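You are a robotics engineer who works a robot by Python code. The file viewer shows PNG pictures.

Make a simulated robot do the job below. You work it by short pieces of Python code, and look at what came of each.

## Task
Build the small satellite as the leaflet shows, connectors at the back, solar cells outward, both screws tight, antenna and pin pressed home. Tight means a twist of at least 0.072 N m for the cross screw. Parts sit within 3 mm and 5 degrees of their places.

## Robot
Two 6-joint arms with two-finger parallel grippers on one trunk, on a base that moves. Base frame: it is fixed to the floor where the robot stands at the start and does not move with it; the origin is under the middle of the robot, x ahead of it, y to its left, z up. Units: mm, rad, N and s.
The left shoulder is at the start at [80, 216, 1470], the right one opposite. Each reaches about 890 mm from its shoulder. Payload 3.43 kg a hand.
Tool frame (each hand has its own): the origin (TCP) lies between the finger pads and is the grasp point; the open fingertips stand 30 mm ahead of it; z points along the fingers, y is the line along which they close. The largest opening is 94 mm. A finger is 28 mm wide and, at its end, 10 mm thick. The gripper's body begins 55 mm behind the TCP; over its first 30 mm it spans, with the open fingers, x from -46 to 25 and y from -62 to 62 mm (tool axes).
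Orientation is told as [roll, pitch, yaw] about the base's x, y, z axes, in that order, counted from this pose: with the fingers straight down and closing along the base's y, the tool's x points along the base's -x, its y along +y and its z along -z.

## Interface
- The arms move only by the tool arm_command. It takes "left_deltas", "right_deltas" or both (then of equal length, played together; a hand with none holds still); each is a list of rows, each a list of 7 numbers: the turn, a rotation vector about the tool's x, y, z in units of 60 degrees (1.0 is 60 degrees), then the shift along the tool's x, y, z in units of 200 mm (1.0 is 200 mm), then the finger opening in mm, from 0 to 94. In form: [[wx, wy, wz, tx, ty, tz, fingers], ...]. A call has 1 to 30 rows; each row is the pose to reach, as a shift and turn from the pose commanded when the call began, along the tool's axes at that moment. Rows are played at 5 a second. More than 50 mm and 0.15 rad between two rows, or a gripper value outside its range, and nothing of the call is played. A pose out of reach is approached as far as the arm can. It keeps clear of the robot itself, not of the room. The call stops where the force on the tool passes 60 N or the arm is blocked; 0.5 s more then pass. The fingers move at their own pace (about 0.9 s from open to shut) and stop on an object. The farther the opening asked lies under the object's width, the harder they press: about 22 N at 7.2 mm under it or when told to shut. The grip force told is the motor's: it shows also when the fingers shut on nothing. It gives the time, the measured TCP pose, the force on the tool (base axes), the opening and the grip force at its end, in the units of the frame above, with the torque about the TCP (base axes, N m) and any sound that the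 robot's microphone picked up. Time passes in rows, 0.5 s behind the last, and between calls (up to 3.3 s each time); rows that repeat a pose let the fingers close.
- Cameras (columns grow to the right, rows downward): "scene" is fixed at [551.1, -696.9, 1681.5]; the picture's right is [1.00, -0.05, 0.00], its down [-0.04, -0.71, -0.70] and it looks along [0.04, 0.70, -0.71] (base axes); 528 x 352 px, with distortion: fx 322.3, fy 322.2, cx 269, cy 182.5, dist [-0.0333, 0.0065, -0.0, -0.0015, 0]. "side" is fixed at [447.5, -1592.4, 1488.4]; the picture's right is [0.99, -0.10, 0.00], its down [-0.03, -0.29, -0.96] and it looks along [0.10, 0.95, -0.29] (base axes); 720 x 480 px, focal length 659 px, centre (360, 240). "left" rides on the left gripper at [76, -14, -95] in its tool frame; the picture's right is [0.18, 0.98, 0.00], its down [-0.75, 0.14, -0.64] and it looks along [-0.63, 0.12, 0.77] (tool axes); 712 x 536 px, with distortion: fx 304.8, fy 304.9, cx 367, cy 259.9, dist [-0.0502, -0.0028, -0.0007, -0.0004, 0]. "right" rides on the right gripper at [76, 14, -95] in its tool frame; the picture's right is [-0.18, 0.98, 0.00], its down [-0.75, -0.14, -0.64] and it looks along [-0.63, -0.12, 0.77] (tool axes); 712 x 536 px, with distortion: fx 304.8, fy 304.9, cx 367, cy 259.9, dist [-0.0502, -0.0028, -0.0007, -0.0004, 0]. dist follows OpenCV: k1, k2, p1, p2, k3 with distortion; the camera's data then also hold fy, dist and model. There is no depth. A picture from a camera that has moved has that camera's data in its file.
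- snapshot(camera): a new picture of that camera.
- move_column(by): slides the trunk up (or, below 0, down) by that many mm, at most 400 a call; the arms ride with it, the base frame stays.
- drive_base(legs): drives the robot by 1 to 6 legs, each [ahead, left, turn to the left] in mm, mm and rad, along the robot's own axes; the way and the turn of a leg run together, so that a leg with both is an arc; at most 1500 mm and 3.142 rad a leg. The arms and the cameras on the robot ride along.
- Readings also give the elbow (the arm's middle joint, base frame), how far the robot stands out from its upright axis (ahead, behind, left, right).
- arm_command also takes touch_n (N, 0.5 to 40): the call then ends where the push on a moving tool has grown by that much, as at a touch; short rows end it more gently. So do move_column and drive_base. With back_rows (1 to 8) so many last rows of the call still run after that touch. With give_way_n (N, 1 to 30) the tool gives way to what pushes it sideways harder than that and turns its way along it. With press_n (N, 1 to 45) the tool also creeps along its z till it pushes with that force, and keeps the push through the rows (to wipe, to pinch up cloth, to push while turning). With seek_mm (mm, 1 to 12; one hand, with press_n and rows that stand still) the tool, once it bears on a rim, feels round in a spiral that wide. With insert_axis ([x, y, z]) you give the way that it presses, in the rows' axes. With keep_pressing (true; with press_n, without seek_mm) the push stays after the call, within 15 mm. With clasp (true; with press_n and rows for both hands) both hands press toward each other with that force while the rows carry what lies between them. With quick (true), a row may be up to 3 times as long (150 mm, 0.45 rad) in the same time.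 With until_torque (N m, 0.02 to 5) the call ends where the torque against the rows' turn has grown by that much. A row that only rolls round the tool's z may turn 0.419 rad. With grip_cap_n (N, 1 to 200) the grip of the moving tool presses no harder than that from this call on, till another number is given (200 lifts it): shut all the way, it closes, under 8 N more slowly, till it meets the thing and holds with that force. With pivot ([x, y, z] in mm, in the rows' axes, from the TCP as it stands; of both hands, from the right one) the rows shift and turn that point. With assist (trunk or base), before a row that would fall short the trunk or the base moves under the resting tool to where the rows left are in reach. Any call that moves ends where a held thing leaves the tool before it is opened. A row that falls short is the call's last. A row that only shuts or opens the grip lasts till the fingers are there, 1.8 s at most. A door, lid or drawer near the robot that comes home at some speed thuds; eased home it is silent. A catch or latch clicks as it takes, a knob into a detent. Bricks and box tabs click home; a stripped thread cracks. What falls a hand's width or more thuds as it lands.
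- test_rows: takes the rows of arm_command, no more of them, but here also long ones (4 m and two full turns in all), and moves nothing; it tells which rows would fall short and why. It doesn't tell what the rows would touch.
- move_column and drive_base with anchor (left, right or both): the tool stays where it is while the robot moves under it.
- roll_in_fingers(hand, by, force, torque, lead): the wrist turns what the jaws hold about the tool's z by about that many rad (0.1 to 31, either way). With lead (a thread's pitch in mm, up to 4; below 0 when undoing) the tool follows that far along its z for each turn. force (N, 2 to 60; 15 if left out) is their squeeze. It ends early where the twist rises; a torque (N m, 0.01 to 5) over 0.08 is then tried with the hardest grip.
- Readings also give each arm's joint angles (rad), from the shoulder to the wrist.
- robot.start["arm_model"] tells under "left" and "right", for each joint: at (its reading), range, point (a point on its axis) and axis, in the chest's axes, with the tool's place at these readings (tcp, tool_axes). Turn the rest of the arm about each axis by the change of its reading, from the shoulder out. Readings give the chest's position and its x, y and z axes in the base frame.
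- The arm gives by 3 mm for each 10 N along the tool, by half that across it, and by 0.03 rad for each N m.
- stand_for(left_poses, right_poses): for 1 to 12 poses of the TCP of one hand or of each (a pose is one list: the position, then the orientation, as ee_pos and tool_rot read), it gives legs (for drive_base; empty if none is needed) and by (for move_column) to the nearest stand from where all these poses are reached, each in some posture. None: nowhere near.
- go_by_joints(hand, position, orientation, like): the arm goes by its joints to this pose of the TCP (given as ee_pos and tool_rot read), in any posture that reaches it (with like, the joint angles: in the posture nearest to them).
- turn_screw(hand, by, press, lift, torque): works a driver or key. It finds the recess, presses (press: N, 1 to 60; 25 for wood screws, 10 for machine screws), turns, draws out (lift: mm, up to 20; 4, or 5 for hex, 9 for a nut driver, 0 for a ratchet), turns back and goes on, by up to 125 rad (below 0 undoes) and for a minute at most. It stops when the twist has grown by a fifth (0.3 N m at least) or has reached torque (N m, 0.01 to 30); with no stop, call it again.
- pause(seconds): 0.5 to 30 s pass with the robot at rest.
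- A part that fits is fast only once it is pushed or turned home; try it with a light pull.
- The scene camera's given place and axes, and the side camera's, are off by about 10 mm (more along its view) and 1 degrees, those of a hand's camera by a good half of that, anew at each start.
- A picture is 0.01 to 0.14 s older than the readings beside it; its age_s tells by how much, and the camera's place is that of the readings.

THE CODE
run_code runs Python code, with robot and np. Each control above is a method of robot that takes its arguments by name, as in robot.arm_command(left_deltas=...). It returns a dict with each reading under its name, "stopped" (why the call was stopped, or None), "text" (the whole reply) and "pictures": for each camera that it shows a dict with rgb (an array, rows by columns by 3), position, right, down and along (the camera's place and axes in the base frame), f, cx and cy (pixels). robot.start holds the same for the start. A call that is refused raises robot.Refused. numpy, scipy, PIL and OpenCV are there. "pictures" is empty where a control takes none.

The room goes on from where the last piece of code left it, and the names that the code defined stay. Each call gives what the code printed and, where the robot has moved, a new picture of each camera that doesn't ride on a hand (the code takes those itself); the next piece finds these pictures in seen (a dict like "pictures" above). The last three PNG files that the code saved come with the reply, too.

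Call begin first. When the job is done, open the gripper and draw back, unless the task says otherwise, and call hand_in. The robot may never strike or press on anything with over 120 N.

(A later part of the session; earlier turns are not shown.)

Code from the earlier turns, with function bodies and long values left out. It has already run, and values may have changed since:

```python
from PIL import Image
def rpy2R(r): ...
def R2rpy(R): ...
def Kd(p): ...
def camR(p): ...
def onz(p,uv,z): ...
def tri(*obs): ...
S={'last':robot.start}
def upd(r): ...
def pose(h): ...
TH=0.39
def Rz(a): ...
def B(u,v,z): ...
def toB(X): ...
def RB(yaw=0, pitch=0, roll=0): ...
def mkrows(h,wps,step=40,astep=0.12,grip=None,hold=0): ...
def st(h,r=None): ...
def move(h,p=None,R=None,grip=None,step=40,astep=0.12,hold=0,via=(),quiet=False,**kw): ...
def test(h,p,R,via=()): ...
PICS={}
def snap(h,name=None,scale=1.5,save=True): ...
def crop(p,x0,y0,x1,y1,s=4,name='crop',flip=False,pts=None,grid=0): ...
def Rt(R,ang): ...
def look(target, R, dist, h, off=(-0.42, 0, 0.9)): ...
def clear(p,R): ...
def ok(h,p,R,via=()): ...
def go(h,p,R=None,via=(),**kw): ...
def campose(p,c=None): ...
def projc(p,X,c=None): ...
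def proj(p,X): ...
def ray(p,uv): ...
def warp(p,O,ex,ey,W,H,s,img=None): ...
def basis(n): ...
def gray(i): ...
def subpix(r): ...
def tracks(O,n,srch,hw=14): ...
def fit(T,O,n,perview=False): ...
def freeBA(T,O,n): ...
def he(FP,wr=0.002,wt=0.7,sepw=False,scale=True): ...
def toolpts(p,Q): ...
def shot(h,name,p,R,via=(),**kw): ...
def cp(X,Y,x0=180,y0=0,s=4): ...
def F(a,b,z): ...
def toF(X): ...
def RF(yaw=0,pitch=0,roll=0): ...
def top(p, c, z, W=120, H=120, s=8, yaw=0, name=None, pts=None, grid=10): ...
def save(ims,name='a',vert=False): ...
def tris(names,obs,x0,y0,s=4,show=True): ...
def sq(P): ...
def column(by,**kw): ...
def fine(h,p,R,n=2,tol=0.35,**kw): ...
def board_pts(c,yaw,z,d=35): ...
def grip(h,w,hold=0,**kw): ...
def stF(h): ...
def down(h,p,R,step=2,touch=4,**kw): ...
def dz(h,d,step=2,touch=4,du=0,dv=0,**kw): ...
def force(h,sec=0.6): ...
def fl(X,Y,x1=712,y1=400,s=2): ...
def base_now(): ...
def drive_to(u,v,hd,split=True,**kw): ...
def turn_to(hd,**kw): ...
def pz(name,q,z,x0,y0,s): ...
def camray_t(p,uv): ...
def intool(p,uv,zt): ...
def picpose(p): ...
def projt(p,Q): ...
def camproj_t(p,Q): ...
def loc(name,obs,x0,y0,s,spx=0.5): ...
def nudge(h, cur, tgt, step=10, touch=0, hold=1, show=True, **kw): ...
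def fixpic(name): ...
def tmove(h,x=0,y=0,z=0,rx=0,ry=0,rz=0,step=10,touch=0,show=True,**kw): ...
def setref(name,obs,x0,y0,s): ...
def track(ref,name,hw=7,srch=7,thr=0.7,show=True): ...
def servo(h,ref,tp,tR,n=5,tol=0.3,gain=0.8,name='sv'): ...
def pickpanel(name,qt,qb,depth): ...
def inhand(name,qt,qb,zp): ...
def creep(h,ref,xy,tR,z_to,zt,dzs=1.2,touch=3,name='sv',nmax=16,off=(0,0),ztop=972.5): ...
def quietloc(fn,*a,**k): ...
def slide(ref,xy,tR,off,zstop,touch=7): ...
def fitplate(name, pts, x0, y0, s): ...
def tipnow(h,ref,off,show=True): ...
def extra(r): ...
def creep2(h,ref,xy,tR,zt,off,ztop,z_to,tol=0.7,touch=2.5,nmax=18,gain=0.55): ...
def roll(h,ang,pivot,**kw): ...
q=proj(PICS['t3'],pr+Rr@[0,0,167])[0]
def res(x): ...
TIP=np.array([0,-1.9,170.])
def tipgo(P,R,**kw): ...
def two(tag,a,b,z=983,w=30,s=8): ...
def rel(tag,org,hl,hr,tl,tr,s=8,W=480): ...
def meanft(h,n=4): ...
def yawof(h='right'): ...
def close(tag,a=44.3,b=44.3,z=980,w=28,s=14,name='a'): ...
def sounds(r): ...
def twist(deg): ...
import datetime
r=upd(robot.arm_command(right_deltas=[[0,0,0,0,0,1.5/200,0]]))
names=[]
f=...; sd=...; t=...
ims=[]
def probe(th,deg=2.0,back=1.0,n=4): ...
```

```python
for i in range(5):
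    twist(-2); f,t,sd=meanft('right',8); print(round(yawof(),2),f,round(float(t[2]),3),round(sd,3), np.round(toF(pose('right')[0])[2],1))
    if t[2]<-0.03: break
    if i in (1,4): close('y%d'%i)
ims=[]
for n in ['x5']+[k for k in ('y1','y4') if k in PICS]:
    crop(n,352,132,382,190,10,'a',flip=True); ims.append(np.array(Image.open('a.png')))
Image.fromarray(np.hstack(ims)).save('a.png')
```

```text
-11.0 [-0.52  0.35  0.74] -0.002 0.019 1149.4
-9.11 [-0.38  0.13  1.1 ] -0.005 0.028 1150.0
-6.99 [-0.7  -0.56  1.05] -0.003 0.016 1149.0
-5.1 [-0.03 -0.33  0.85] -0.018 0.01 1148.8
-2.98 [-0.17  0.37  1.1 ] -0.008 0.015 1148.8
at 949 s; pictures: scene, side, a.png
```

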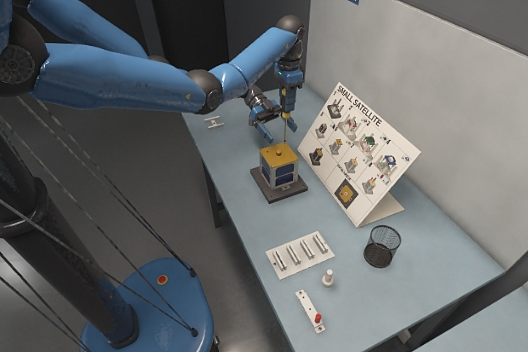

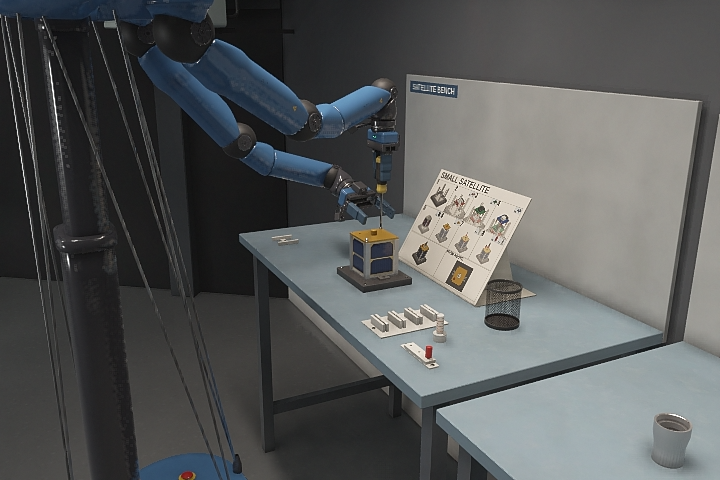

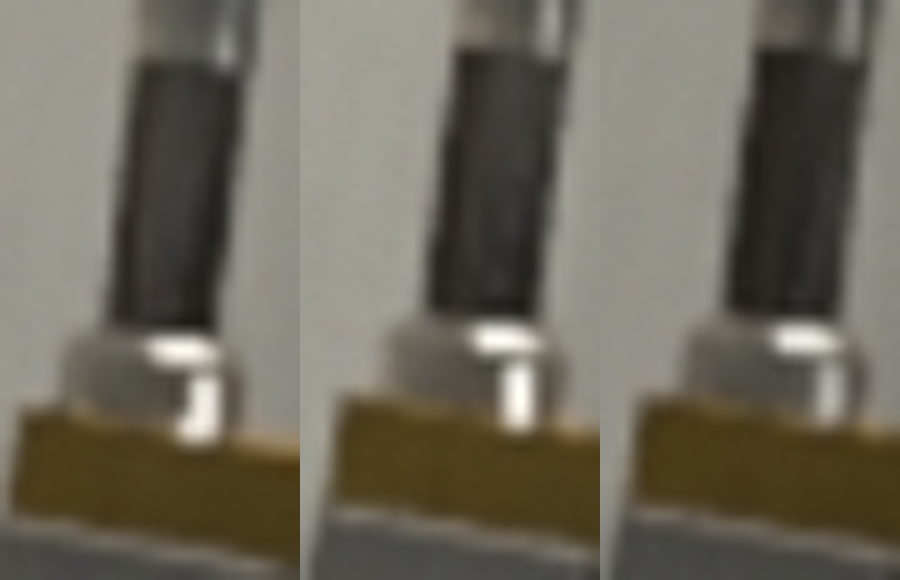

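```python
print([k for k in S['last'] if k.startswith(('left_','right_'))])
def sweep(th,deg,n):
    y0=yawof(); rows=[[0,0,deg*(i+1)/n/60,0,0,0,0] for i in range(n)]
    r=upd(robot.arm_command(right_deltas=rows,pivot=[float(x) for x in TIP],until_torque=th))
    print('th',th,'from',round(y0,1),'turned',round(y0-yawof(),2),'T end',r['right_wrist_torque'][2],'F',toB(r['right_ft_force'])); sounds(r); return r
close('z0')
r=sweep(0.10,24,24)
f,t,sd=meanft('right',8); print(round(yawof(),2),f,round(float(t[2]),3),round(sd,3), np.round(toF(pose('right')[0])[2],1))
close('z1')
ims=[]
for n in ['y1','y4','z0','z1']:
    crop(n,352,132,382,190,10,'a',flip=True); ims.append(np.array(Image.open('a.png')))
Image.fromarray(np.hstack(ims)).save('a.png')
```

```text
['left_ee_pos', 'left_tool_rot', 'left_ft_force', 'left_wrist_torque', 'left_grip_width', 'left_grasp_force', 'left_joint angles', 'left_elbow', 'right_ee_pos', 'right_tool_rot', 'right_ft_force', 'right_wrist_torque', 'right_grip_width', 'right_grasp_force', 'right_joint angles', 'right_elbow', 'left_mean force', 'right_mean force']
th 0.1 from -3.0 turned 9.11 T end 0.03 F [-0.27 -0.65 -1.8 ]
    ['stopped in row 11 (right hand): the torque grew by the amount asked; the commanded pose is now the measured one']
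-11.97 [-0.38 -0.05 -0.67] 0.015 0.038 1148.1
at 957 s; pictures: scene, side, a.png
```

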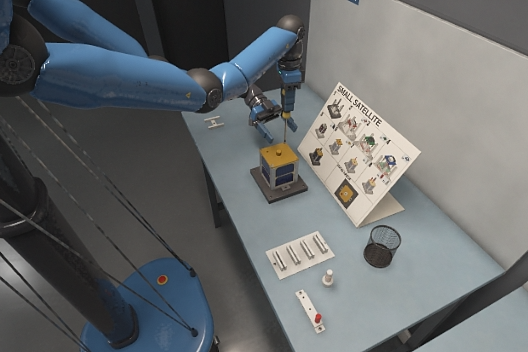

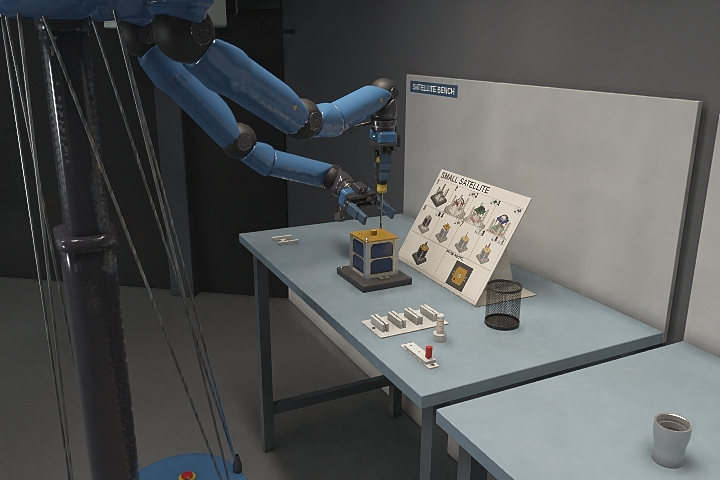

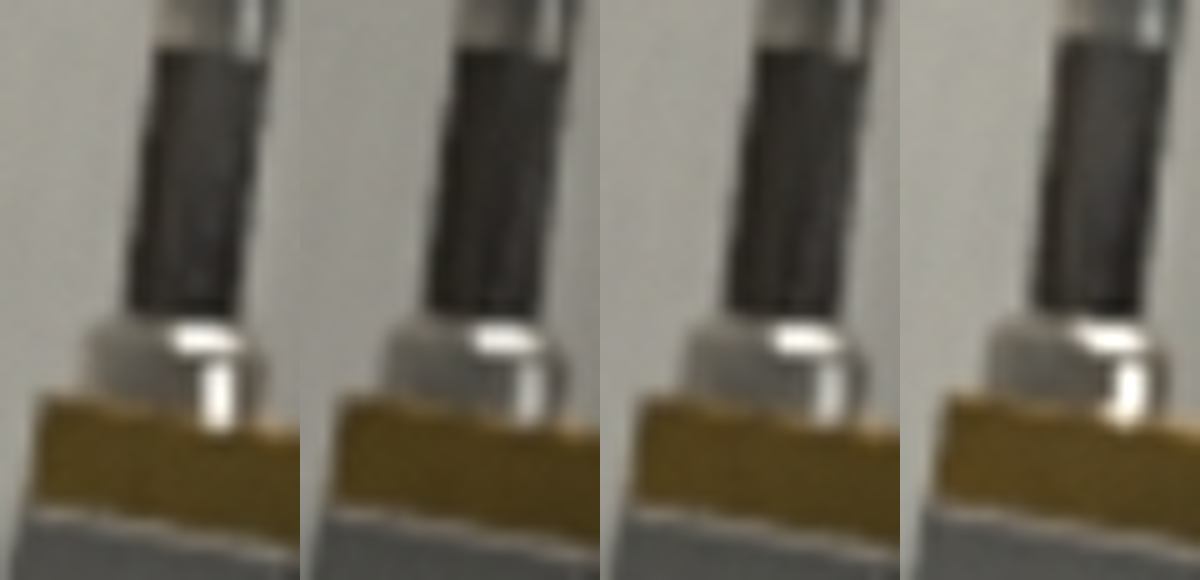

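```python
r=upd(robot.arm_command(right_deltas=[[0,0,0,0,0,1.2/200,0]]))
twist(-4)
f,t,sd=meanft('right',6); print(round(yawof(),2),f,round(float(t[2]),3),round(sd,3))
r=sweep(0.06,-28,28)
f,t,sd=meanft('right',8); print(round(yawof(),2),f,round(float(t[2]),3),round(sd,3), np.round(toF(pose('right')[0])[2],1))
close('z2')
ims=[]
for n in ['z0','z1','z2']:
    crop(n,352,132,382,190,10,'a',flip=True); ims.append(np.array(Image.open('a.png')))
Image.fromarray(np.hstack(ims)).save('a.png')
```

```text
-8.14 [-0.29 -0.58  2.47] -0.005 0.021
th 0.06 from -8.1 turned -10.89 T end -0.04 F [-1.74  0.5   1.6 ]
    ['stopped in row 13 (right hand): the torque grew by the amount asked; the commanded pose is now the measured one']
2.92 [-0.32  0.01  1.09] -0.012 0.026 1149.6
at 968 s; pictures: scene, side, a.png
```

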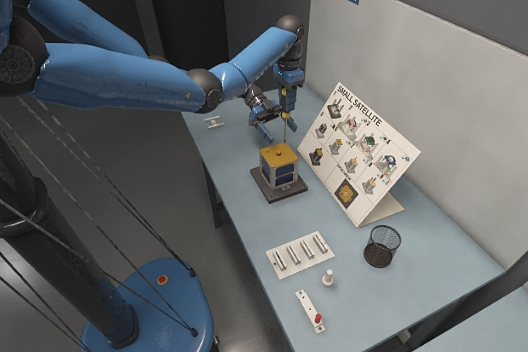

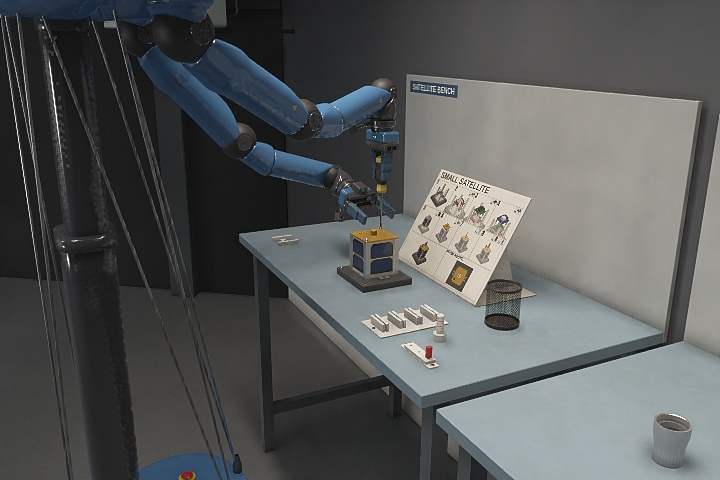

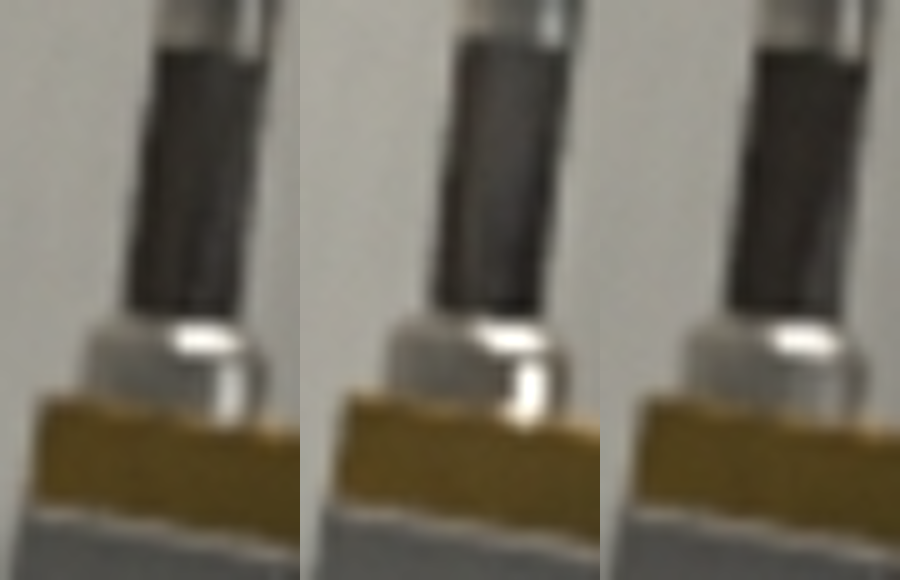

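```python
twist(7.5)
r=upd(robot.arm_command(right_deltas=[[0,0,0,0,0,2.5*(i+1)/200,0] for i in range(3)])); sounds(r)
f,t,sd=meanft('right',10); print('mid-play',round(yawof(),2),f,round(float(t[2]),3),round(sd,3))
for d in (4,2,1.5,1.5,1):
    twist(d); f,t,sd=meanft('right',10); print(round(yawof(),2),f,round(float(t[2]),3),round(sd,3), np.round(toF(pose('right')[0])[2],1))
    if t[2]>0.11: break
```

```text
mid-play -3.9 [-0.52 -0.91 12.69] 0.12 0.074
-8.25 [-0.29 -0.75 12.25] 0.068 0.064 1148.9
-9.97 [-0.22 -1.23 11.37] 0.049 0.023 1148.8
-11.52 [-0.43 -0.89 12.58] 0.111 0.05 1149.6
at 991 s; pictures: scene, side
```

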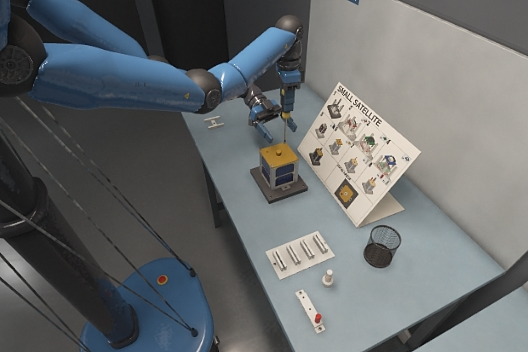

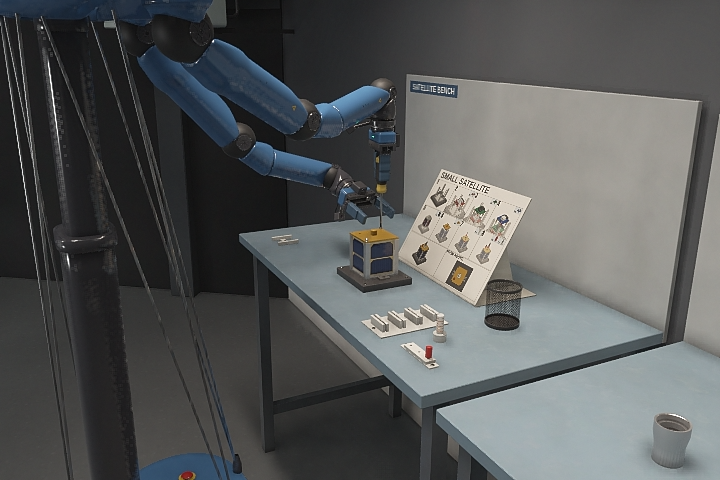

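```python
twist(3.5); f,t,sd=meanft('right',20); print(round(yawof(),2),f,round(float(t[2]),3),round(sd,3))
r=upd(robot.arm_command(right_deltas=[[0,0,0,0,0,-2*(i+1)/200,0] for i in range(3)])); sounds(r)
twist(-4); f,t,sd=meanft('right',3); print(round(yawof(),2),f,round(float(t[2]),3))
r=upd(robot.arm_command(right_deltas=[[0,0,0,0,0,-2*(i+1)/200,0] for i in range(10)])); sounds(r); stF('right')
upd(robot.pause(seconds=0.5)); close('z3'); snap('right','z3r',save=False)
crop('z3r',320,100,400,180,10,'b')
```

```text
-15.58 [-0.62 -0.9  12.32] 0.035 0.043
-11.52 [-0.03 -0.17  3.1 ] 0.013
   frame: [  49.56   50.46 1168.5 ] rpy=[ -0.4   -0.   -10.27] F=[-0.06 -0.41 -0.5 ] T=[-0.   -0.01  0.  ] w=29.8
at 1008 s; pictures: scene, side, a.png, b.png
```

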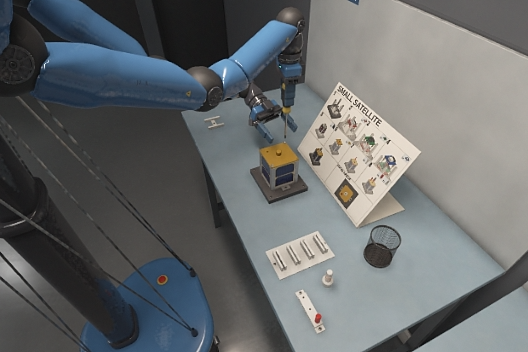

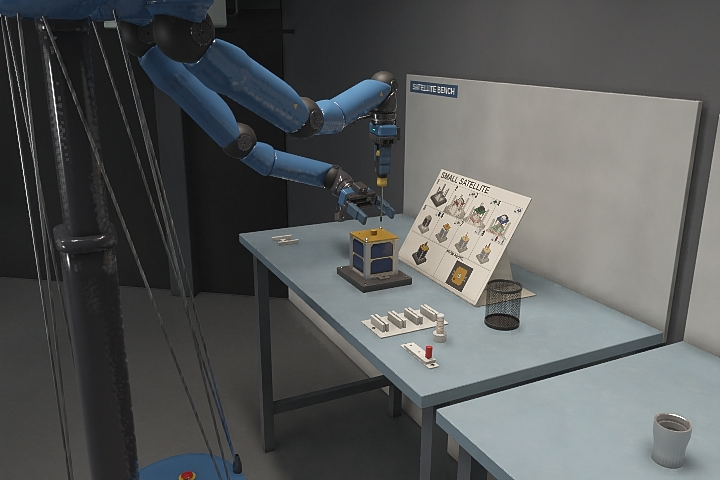

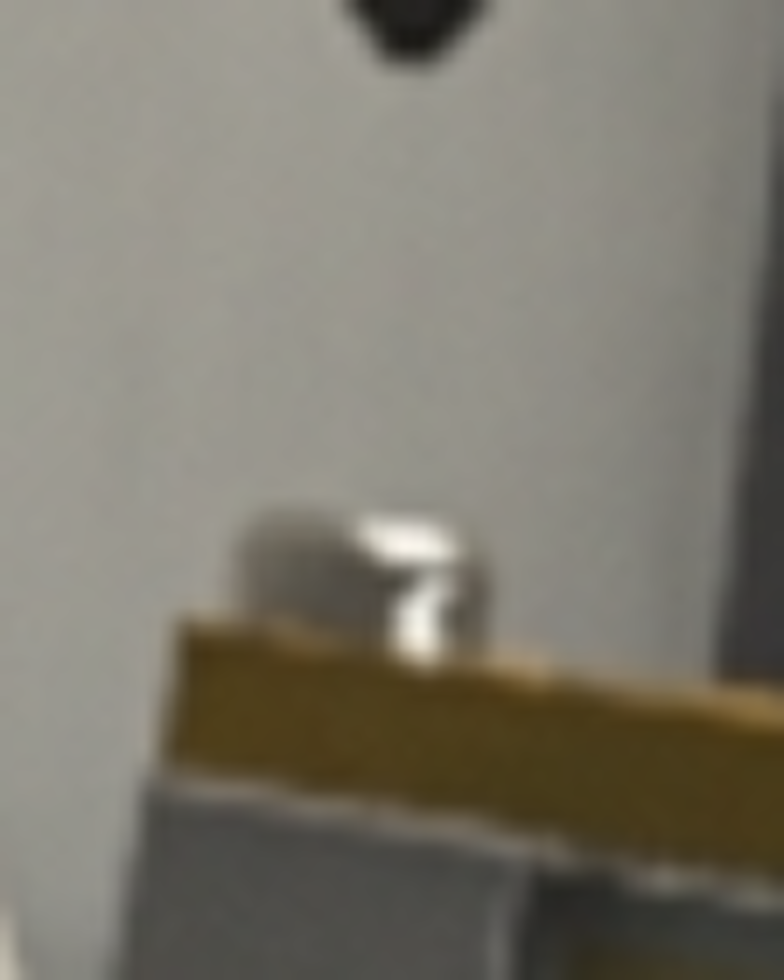

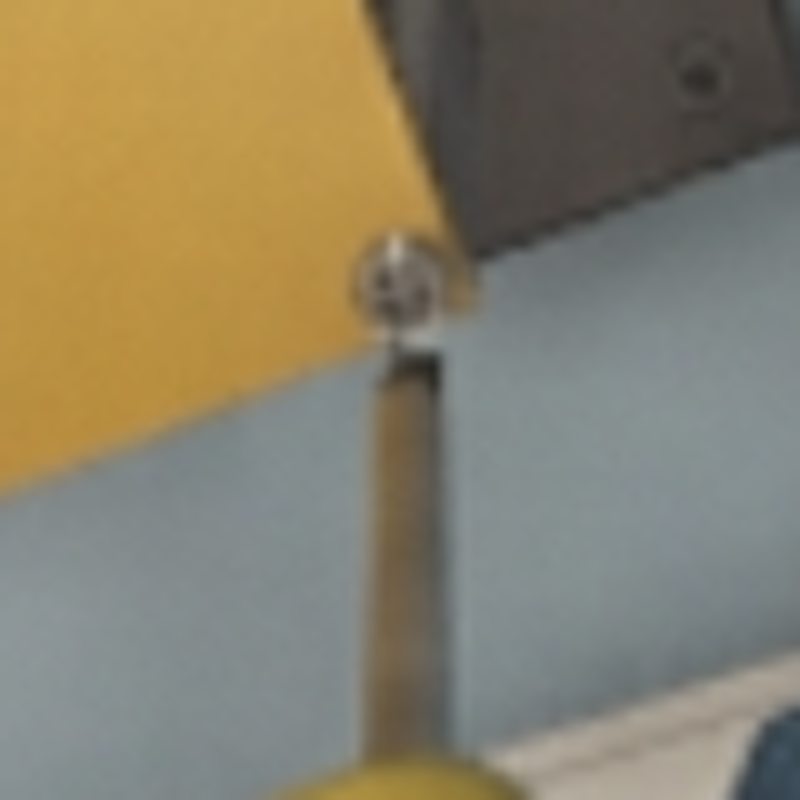

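```python
tmove('left',z=-60,step=20)
p,R=pose('right'); go('right',p+B(0,0,12),RB(0),step=10)
drive_to(-60,-111,0)
for y in (-90,0,90):
    o,t=ok('right',F(-44.3,-44.3,1175),RB(y)); print(y,o,t[:110])
```

```text
frame: [  25.58  130.56 1041.3 ] rpy=[ -0.63  69.96 -76.39] F=[ 0.95 -0.06 -1.1 ] T=[-0.03  0.   -0.02] w=93.6 
right t=1010.7 B=[ 689.21  -83.5  1180.4 ] roll/pitch/yaw=[0.17 0.11 0.11] F=[-0.6 -0.4 -0.8] T=[0.03 0.02 0.05] w=29.8 gf=22.0 stop=None
    ["right joints allow a turn about the tool's z of: [2.618, -3.316]"]
base [ -61.3 -111.9   -0.1] None
left t=1012.4 B=[ 565.84   -0.14 1045.7 ] roll/pitch/yaw=[  0.11  69.9  -78.15] F=[-0.02  0.22  0.6 ] T=[ 0.01 -0.01  0.02] w=93.6 gf=0.0 stop=None
right t=1012.4 B=[ 590.43  -84.2  1181.3 ] roll/pitch/yaw=[0.11 0.23 0.  ] F=[-0.21 -0.78 -1.4 ] T=[ 0.03 -0.02 -0.01] w=29.8 gf=21.3 stop=None
-90 True every row is in reach
0 True every row is in reach
90 True every row is in reach
at 1012 s; pictures: scene, side
```

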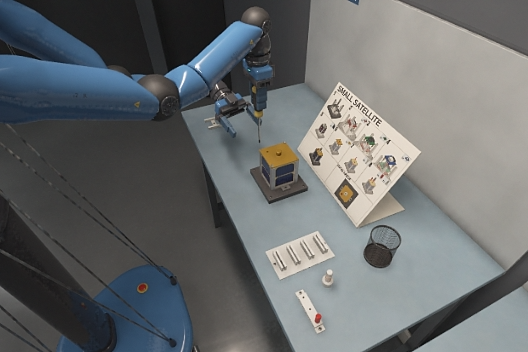

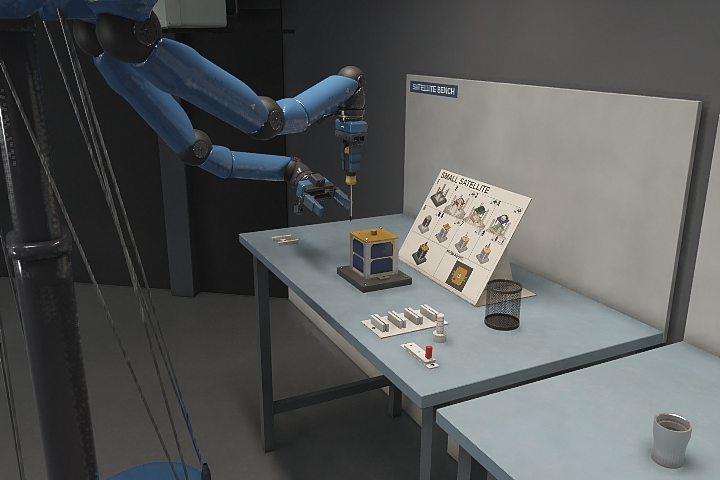

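```python
TIP=np.array([2.3,-2.8,170.])
tipgo(F(-44.3,-44.3,1003),RB(0),via=[(B(585,-170,1181),RB(0))],step=20,hold=1)
Rv=RB(-62,66); Pv=F(-44.3,-44.3,1030)-Rz(TH+np.radians(-62))@[50,0,0]; print(toB(Pv))
go('left',Pv,Rv,step=20,astep=0.08,hold=1)
upd(robot.pause(seconds=0.6))
org=two('f0',-44.3,-44.3)
print({k:toB(v) for k,v in S['last'].items() if 'elbow' in k})
```

```text
right t=1014.3 B=[ 599.6  -170.24 1170.4 ] roll/pitch/yaw=[ 0.11 -0.23 -0.06] F=[-1.15 -0.17 -1.2 ] T=[-0.01  0.    0.02] w=29.8 gf=22.4 stop=None
    ["right joints allow a turn about the tool's z of: [2.618, -3.142]"]
[ 569.27 -128.68 1030.  ]
left t=1016.3 B=[ 567.63 -130.18 1029.8 ] roll/pitch/yaw=[  0.06  66.18 -62.28] F=[0.35 0.07 0.  ] T=[ 0.01  0.02 -0.02] w=93.6 gf=0.1 stop=None
    ["left joints allow a turn about the tool's z of: [1.571, -4.363]"]
org [(334, 111), (331, 80)] width 480
tip by reading [ -40.46  -44.48 1000.5 ]
{'left_elbow': array([ 168.76,   83.62, 1168.6 ]), 'right_elbow': array([ 305.73, -250.22, 1288.7 ])}
at 1017 s; pictures: scene, side, a.png
```

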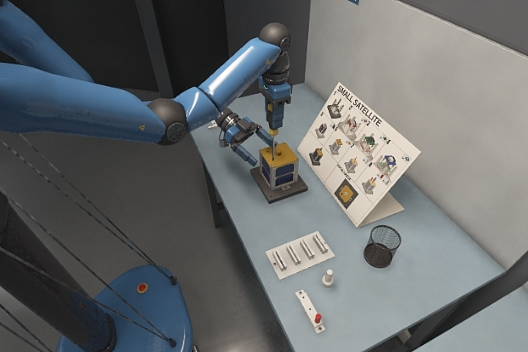

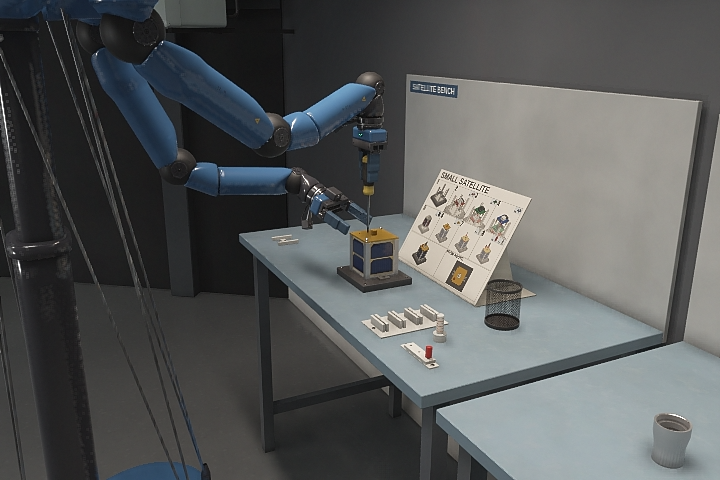

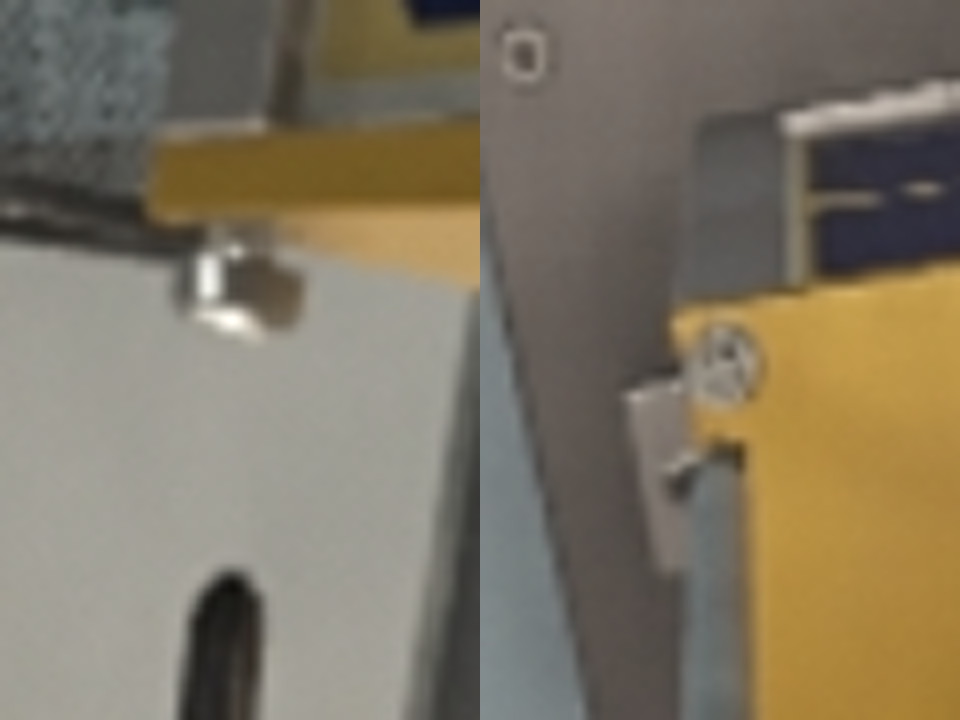

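```python
d=rel('f0',org,(235,330),(722,368),(232,570),(720,442))
dz('right',6.5-d[2],step=4,touch=3,du=-d[0],dv=-d[1])
upd(robot.pause(seconds=0.6))
org=two('f1',-44.3,-44.3)
```

```text
[-44.3  -45.26 985.73] [0.6, 0.6]
[ -41.25  -45.83 1001.41] [0.8, 0.8]
tip - head [ 3.05 -0.56 15.67]
   frame: [ -39.49  -40.06 1161.9 ] rpy=[ 0.11 -0.23  1.19] F=[-0.11  0.26 -0.6 ] T=[ 0.   -0.04 -0.02] w=29.8 
org [(334, 111), (329, 87)] width 480
tip by reading [-42.14 -42.44 992.  ]
at 1018 s; pictures: scene, side, a.png
```

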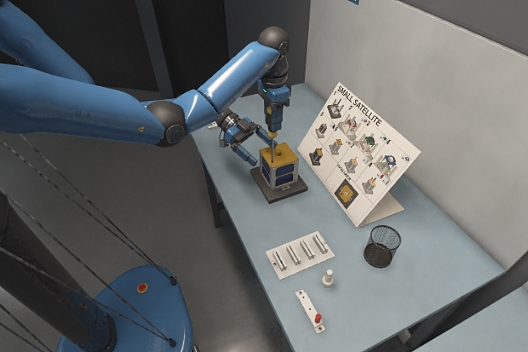

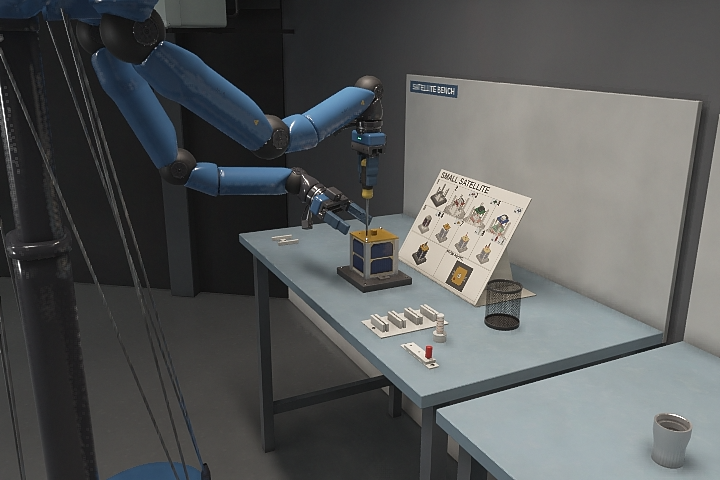

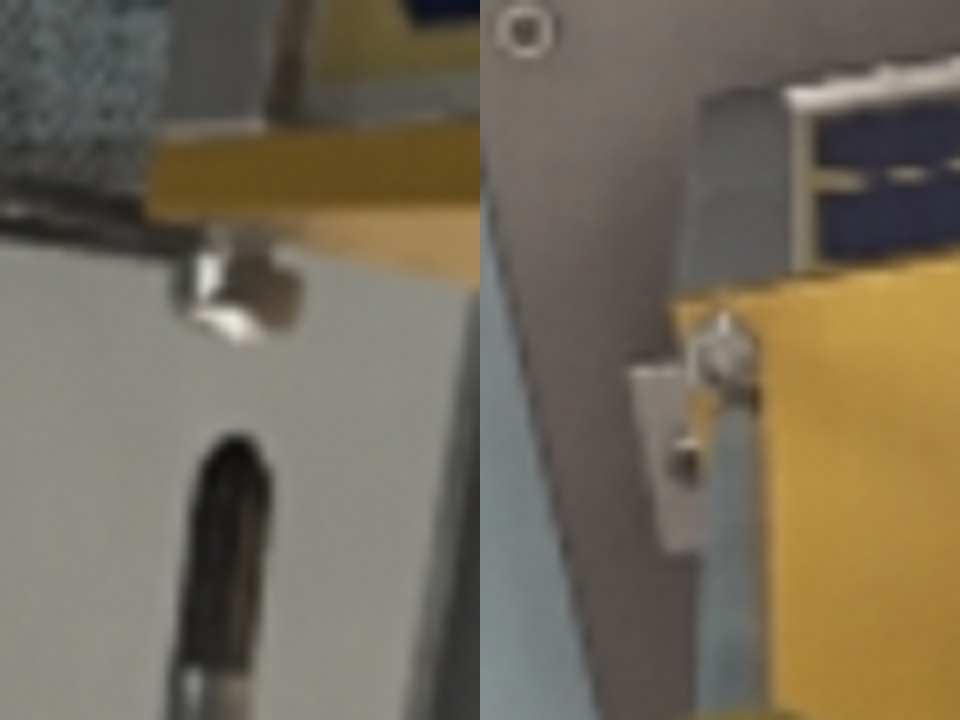

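```python
d=rel('f1',org,(235,330),(722,355),(238,434),(735,386))
p,R=pose('right')
r=upd(robot.arm_command(right_deltas=[[0,0,0,*(R.T@B(-d[0],-d[1],-0.8)/200),0]]*2))
upd(robot.pause(seconds=0.6))
org=two('f2',-44.3,-44.3)
```

```text
[-45.22 -44.75 985.59] [0.1, 0.1]
[-44.08 -43.65 992.26] [0.5, 0.5]
tip - head [1.14 1.1  6.67]
org [(334, 111), (329, 88)] width 480
tip by reading [-43.41 -44.09 990.  ]
at 1020 s; pictures: scene, side, a.png
```

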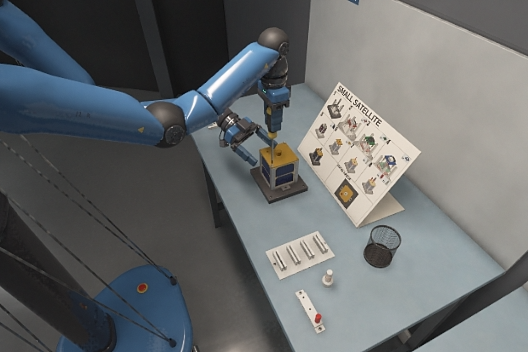

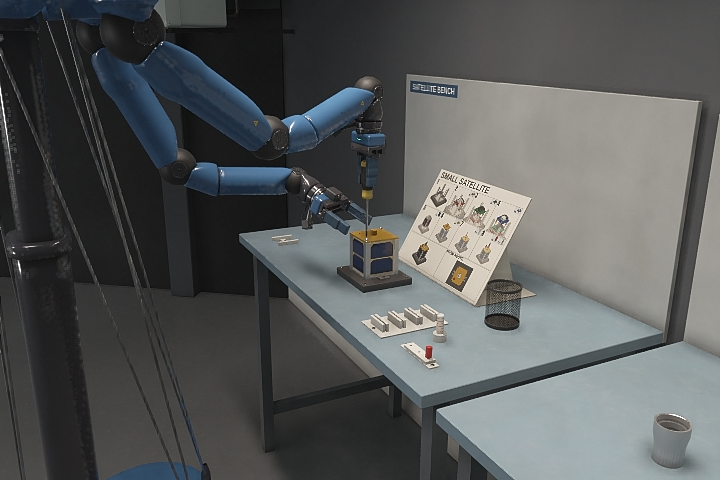

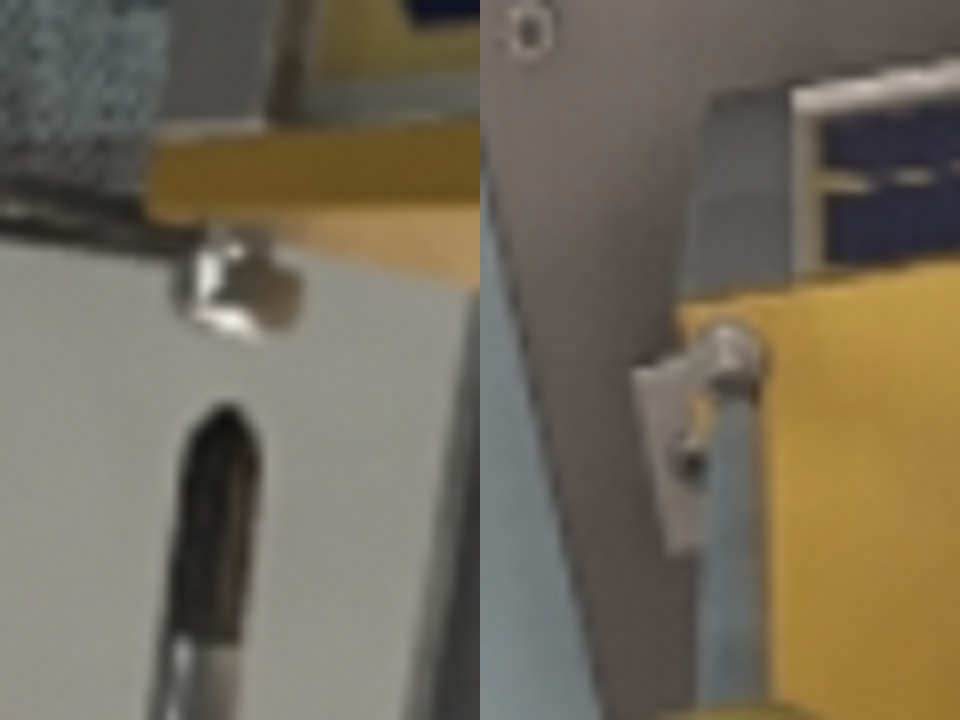

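```python
for k in range(3):
    r=upd(robot.turn_screw(hand='right',by=30,press=10,lift=4,torque=0.15)); extra(r); stF('right')
    if r['stopped'] or len([l for l in r['text'].split('\n') if l and not l.startswith(('t:','left','right','trunk travel','robot x','stands out','chest'))])>1: break
upd(robot.pause(seconds=0.5))
org=two('f3',-44.3,-44.3)
```

```text
['turned: 6.859']
   frame: [ -43.34  -44.47 1154.9 ] rpy=[   0.29    1.15 -113.8 ] F=[-0.17 -0.15 -1.1 ] T=[-0.    0.02 -0.02] w=29.8 
['turned: 13.23', 'stopped: the twist has grown']
   frame: [ -43.23  -44.19 1150.4 ] rpy=[ 0.    1.09 38.32] F=[-1.45  0.16  1.7 ] T=[-0.03  0.07  0.  ] w=29.8 STOP
org [(334, 111), (333, 93)] width 480
tip by reading [-41.05 -45.36 980.39]
at 1130 s; pictures: scene, side, a.png
```

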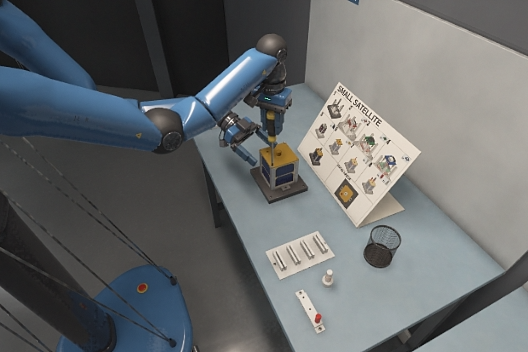

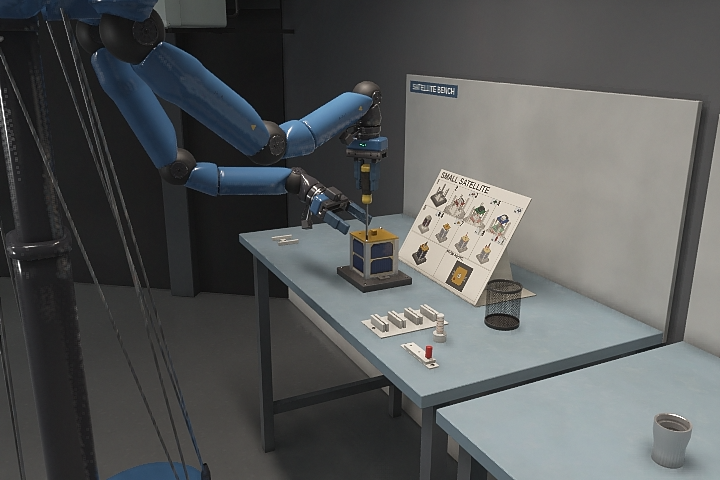

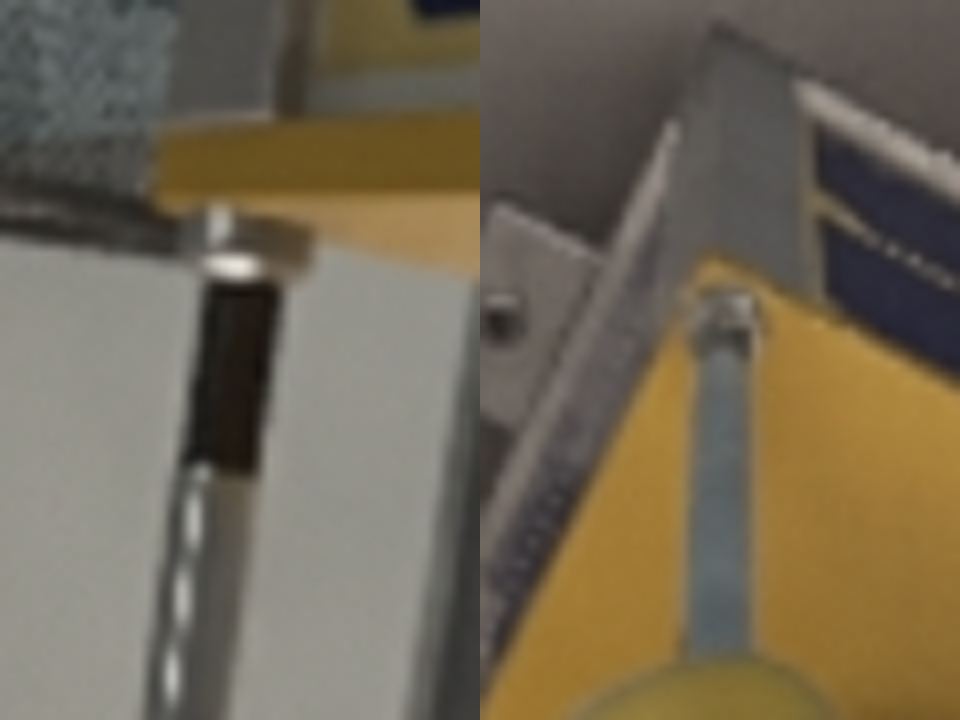

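```python
r=upd(robot.arm_command(right_deltas=[[0,0,0,0,0,1.5/200,0]]))
f,t,sd=meanft('right',6); print(round(yawof(),2),f,round(float(t[2]),3),round(sd,3))
for k in range(3):
    r=sweep(0.12,24 if k==0 else 12,24 if k==0 else 12)
    f,t,sd=meanft('right',6); print('  ',round(yawof(),2),f,round(float(t[2]),3),round(sd,3))
    if not r['stopped']: break
    twist(-5); r=upd(robot.arm_command(right_deltas=[[0,0,0,0,0,1.5/200,0]]))
    f,t,sd=meanft('right',4); print('  back',round(yawof(),2),f,round(float(t[2]),3),round(sd,3))
print(close('g0',-44.3,-44.3))
```

```text
36.84 [-0.17 -0.18  2.97] 0.011 0.006
th 0.12 from 36.8 turned 5.44 T end 0.07 F [-0.92  0.38  0.3 ]
    ['stopped in row 8 (right hand): the torque grew by the amount asked; the commanded pose is now the measured one']
   31.34 [-0.62  0.04  0.77] 0.023 0.021
  back 35.81 [-0.42 -0.42  2.87] 0.012 0.007
th 0.12 from 35.8 turned 6.13 T end 0.03 F [0.29 0.96 1.1 ]
    ['stopped in row 8 (right hand): the torque grew by the amount asked; the commanded pose is now the measured one']
   29.62 [-0.17 -0.33  0.77] 0.05 0.018
  back 34.55 [-0.68 -0.26  2.67] 0.015 0.008
th 0.12 from 34.5 turned 7.85 T end 0.03 F [ 0.15 -0.17  1.6 ]
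    ['stopped in row 10 (right hand): the torque grew by the amount asked; the commanded pose is now the measured one']
   26.7 [-0.13 -0.02  1.07] 0.026 0.017
  back 31.57 [-0.16  0.47  3.1 ] 0.004 0.027
(339, 112)
at 1158 s; pictures: scene, side, a.png
```

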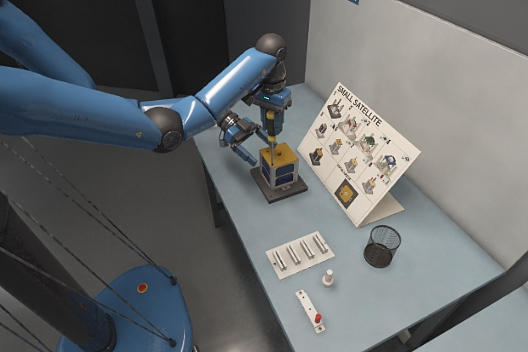

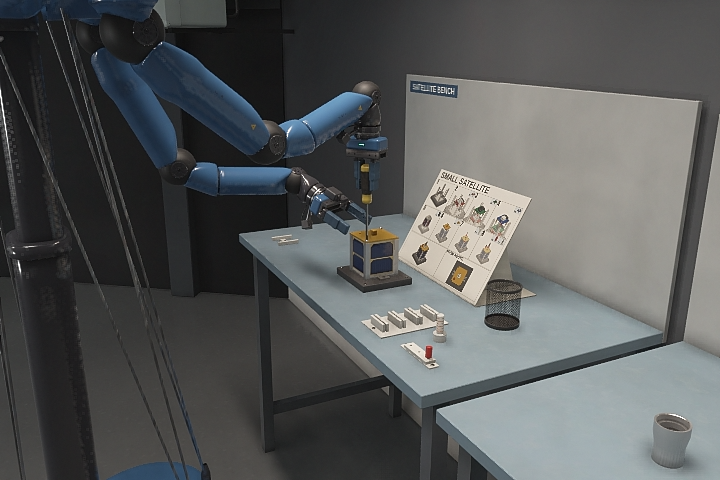

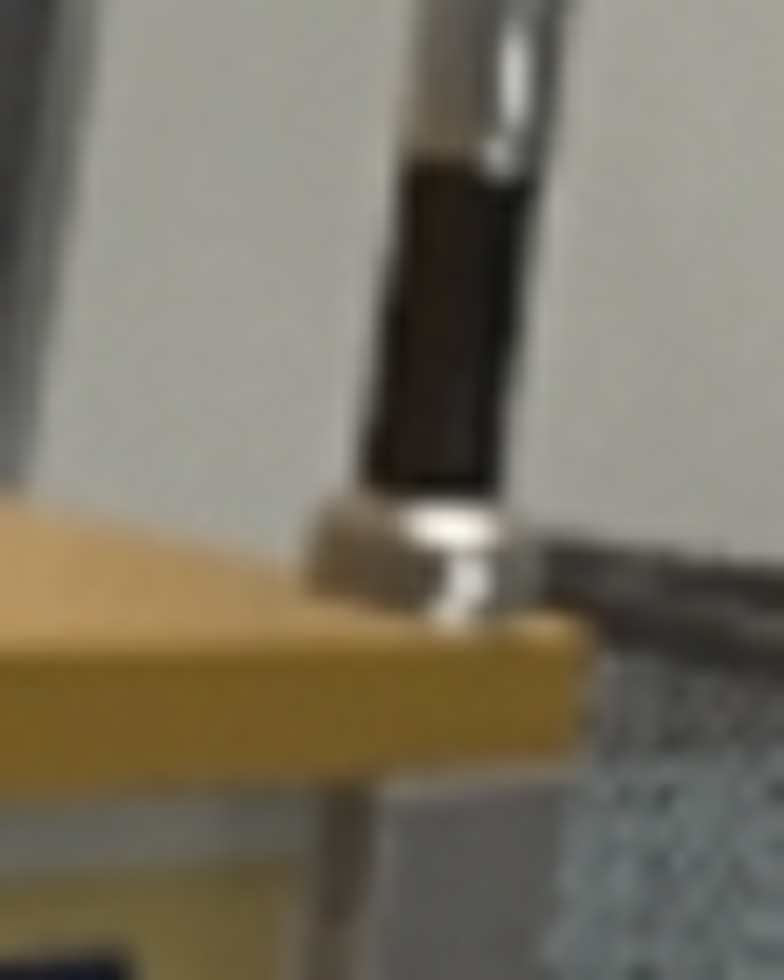

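```python
r=upd(robot.arm_command(right_deltas=[[0,0,0,0,0,-2.5*(i+1)/200,0] for i in range(9)])); sounds(r); stF('right')
tmove('left',z=-70,step=20)
go('right',B(594,-400,1150),RB(0),via=[(B(594,-260,1172),RB(15))],step=25)
go('left',B(520,-60,1075),RB(-45,10),step=25,grip=18)
drive_to(35,-111,0)
shot('left','k0',F(-44.3,-44.3,1030),RB(-45))
q=proj(PICS['k0'],F(-44.3,-44.3,981)); crop('k0',300,140,420,260,8,'a',pts=q); print(q)
```

```text
frame: [ -43.71  -42.39 1169.4 ] rpy=[-0.34  0.86 32.71] F=[ 0.48 -0.41 -1.  ] T=[-0.01  0.02  0.03] w=29.8 
   frame: [-101.86   55.28 1056.1 ] rpy=[  0.17  66.06 -61.03] F=[0.21 0.24 0.2 ] T=[0.03 0.02 0.01] w=93.6 
Traceback (most recent call last):
  File "code137", line 4, in <module>
    go('right',B(594,-400,1150),RB(0),via=[(B(594,-260,1172),RB(15))],step=25)
    ~~^^^^^^^^^^^^^^^^^^^^^^^^^^^^^^^^^^^^^^^^^^^^^^^^^^^^^^^^^^^^^^^^^^^^^^^^
  File "code10", line 8, in go
    if not o: raise RuntimeError(t)
              ^^^^^^^^^^^^^^^^^^^^^
RuntimeError: right hand would fall short: row 2, 3 (row 2: joint 5 at its end (1 is at the shoulder); short by 45.0 mm and 0.14 rad; another posture of the arm reaches the last pose; with assist the robot looks for a place from which the rows are in reach)
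at 1161 s; pictures: scene, side
```

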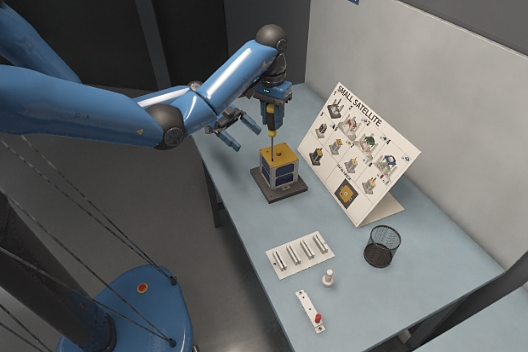

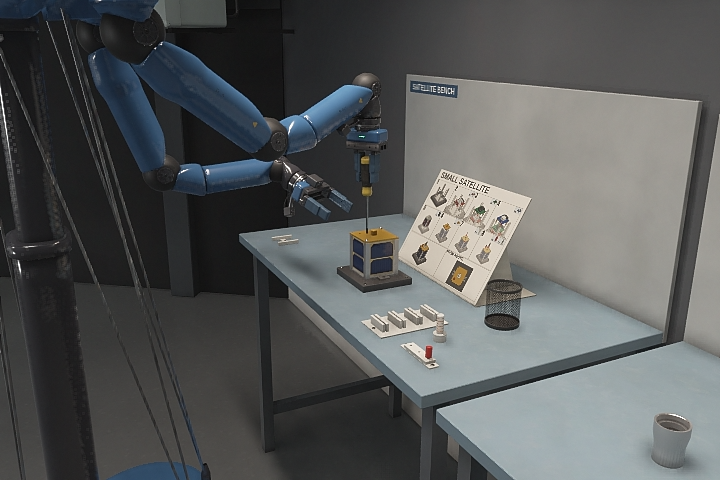

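```python
go('right',B(570,-420,1190),RB(0,15),via=[(B(598,-215,1180),RB(20,8))],step=25)
go('left',B(500,-60,1075),RB(-45,10),step=25,grip=18)
drive_to(35,-111,0)
shot('left','k0',F(-44.3,-44.3,1030),RB(-45))
q=proj(PICS['k0'],F(-44.3,-44.3,981)); crop('k0',300,140,420,260,8,'a',pts=q); print(q)
```

```text
right t=1163.9 B=[ 568.73 -419.74 1191.7 ] roll/pitch/yaw=[-0.23 15.01  0.34] F=[ 0.32  0.52 -1.1 ] T=[ 0.01 -0.    0.01] w=29.8 gf=22.4 stop=None
    ["right joints allow a turn about the tool's z of: [3.142, -2.793]"]
left t=1166.3 B=[ 498.44  -60.98 1076.9 ] roll/pitch/yaw=[  0.11   9.91 -44.81] F=[-0.15  0.17 -1.5 ] T=[ 0.02 -0.03  0.02] w=17.6 gf=0.0 stop=None
    ["left joints allow a turn about the tool's z of: [2.443, -3.316]"]
base [  34.6 -113.4    0.3] None
left t=1168.5 B=[ 595.64  -59.42 1075.6 ] roll/pitch/yaw=[  0.06  10.03 -44.75] F=[-0.26 -0.11  0.2 ] T=[0.03 0.01 0.  ] w=17.6 gf=0.0 stop=None
right t=1168.5 B=[ 667.58 -419.4  1192.1 ] roll/pitch/yaw=[-0.34 15.07  0.52] F=[-0.07  0.89 -1.3 ] T=[ 0.    0.03 -0.01] w=29.8 gf=21.8 stop=None
left t=1170.4 B=[ 590.52 -173.65 1031.5 ] roll/pitch/yaw=[  0.11  -0.06 -45.09] F=[-0.51 -0.44 -0.6 ] T=[-0.02 -0.02  0.  ] w=17.6 gf=0.0 stop=None
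[[356.88 197.88]]
at 1170 s; pictures: scene, side, a.png
```

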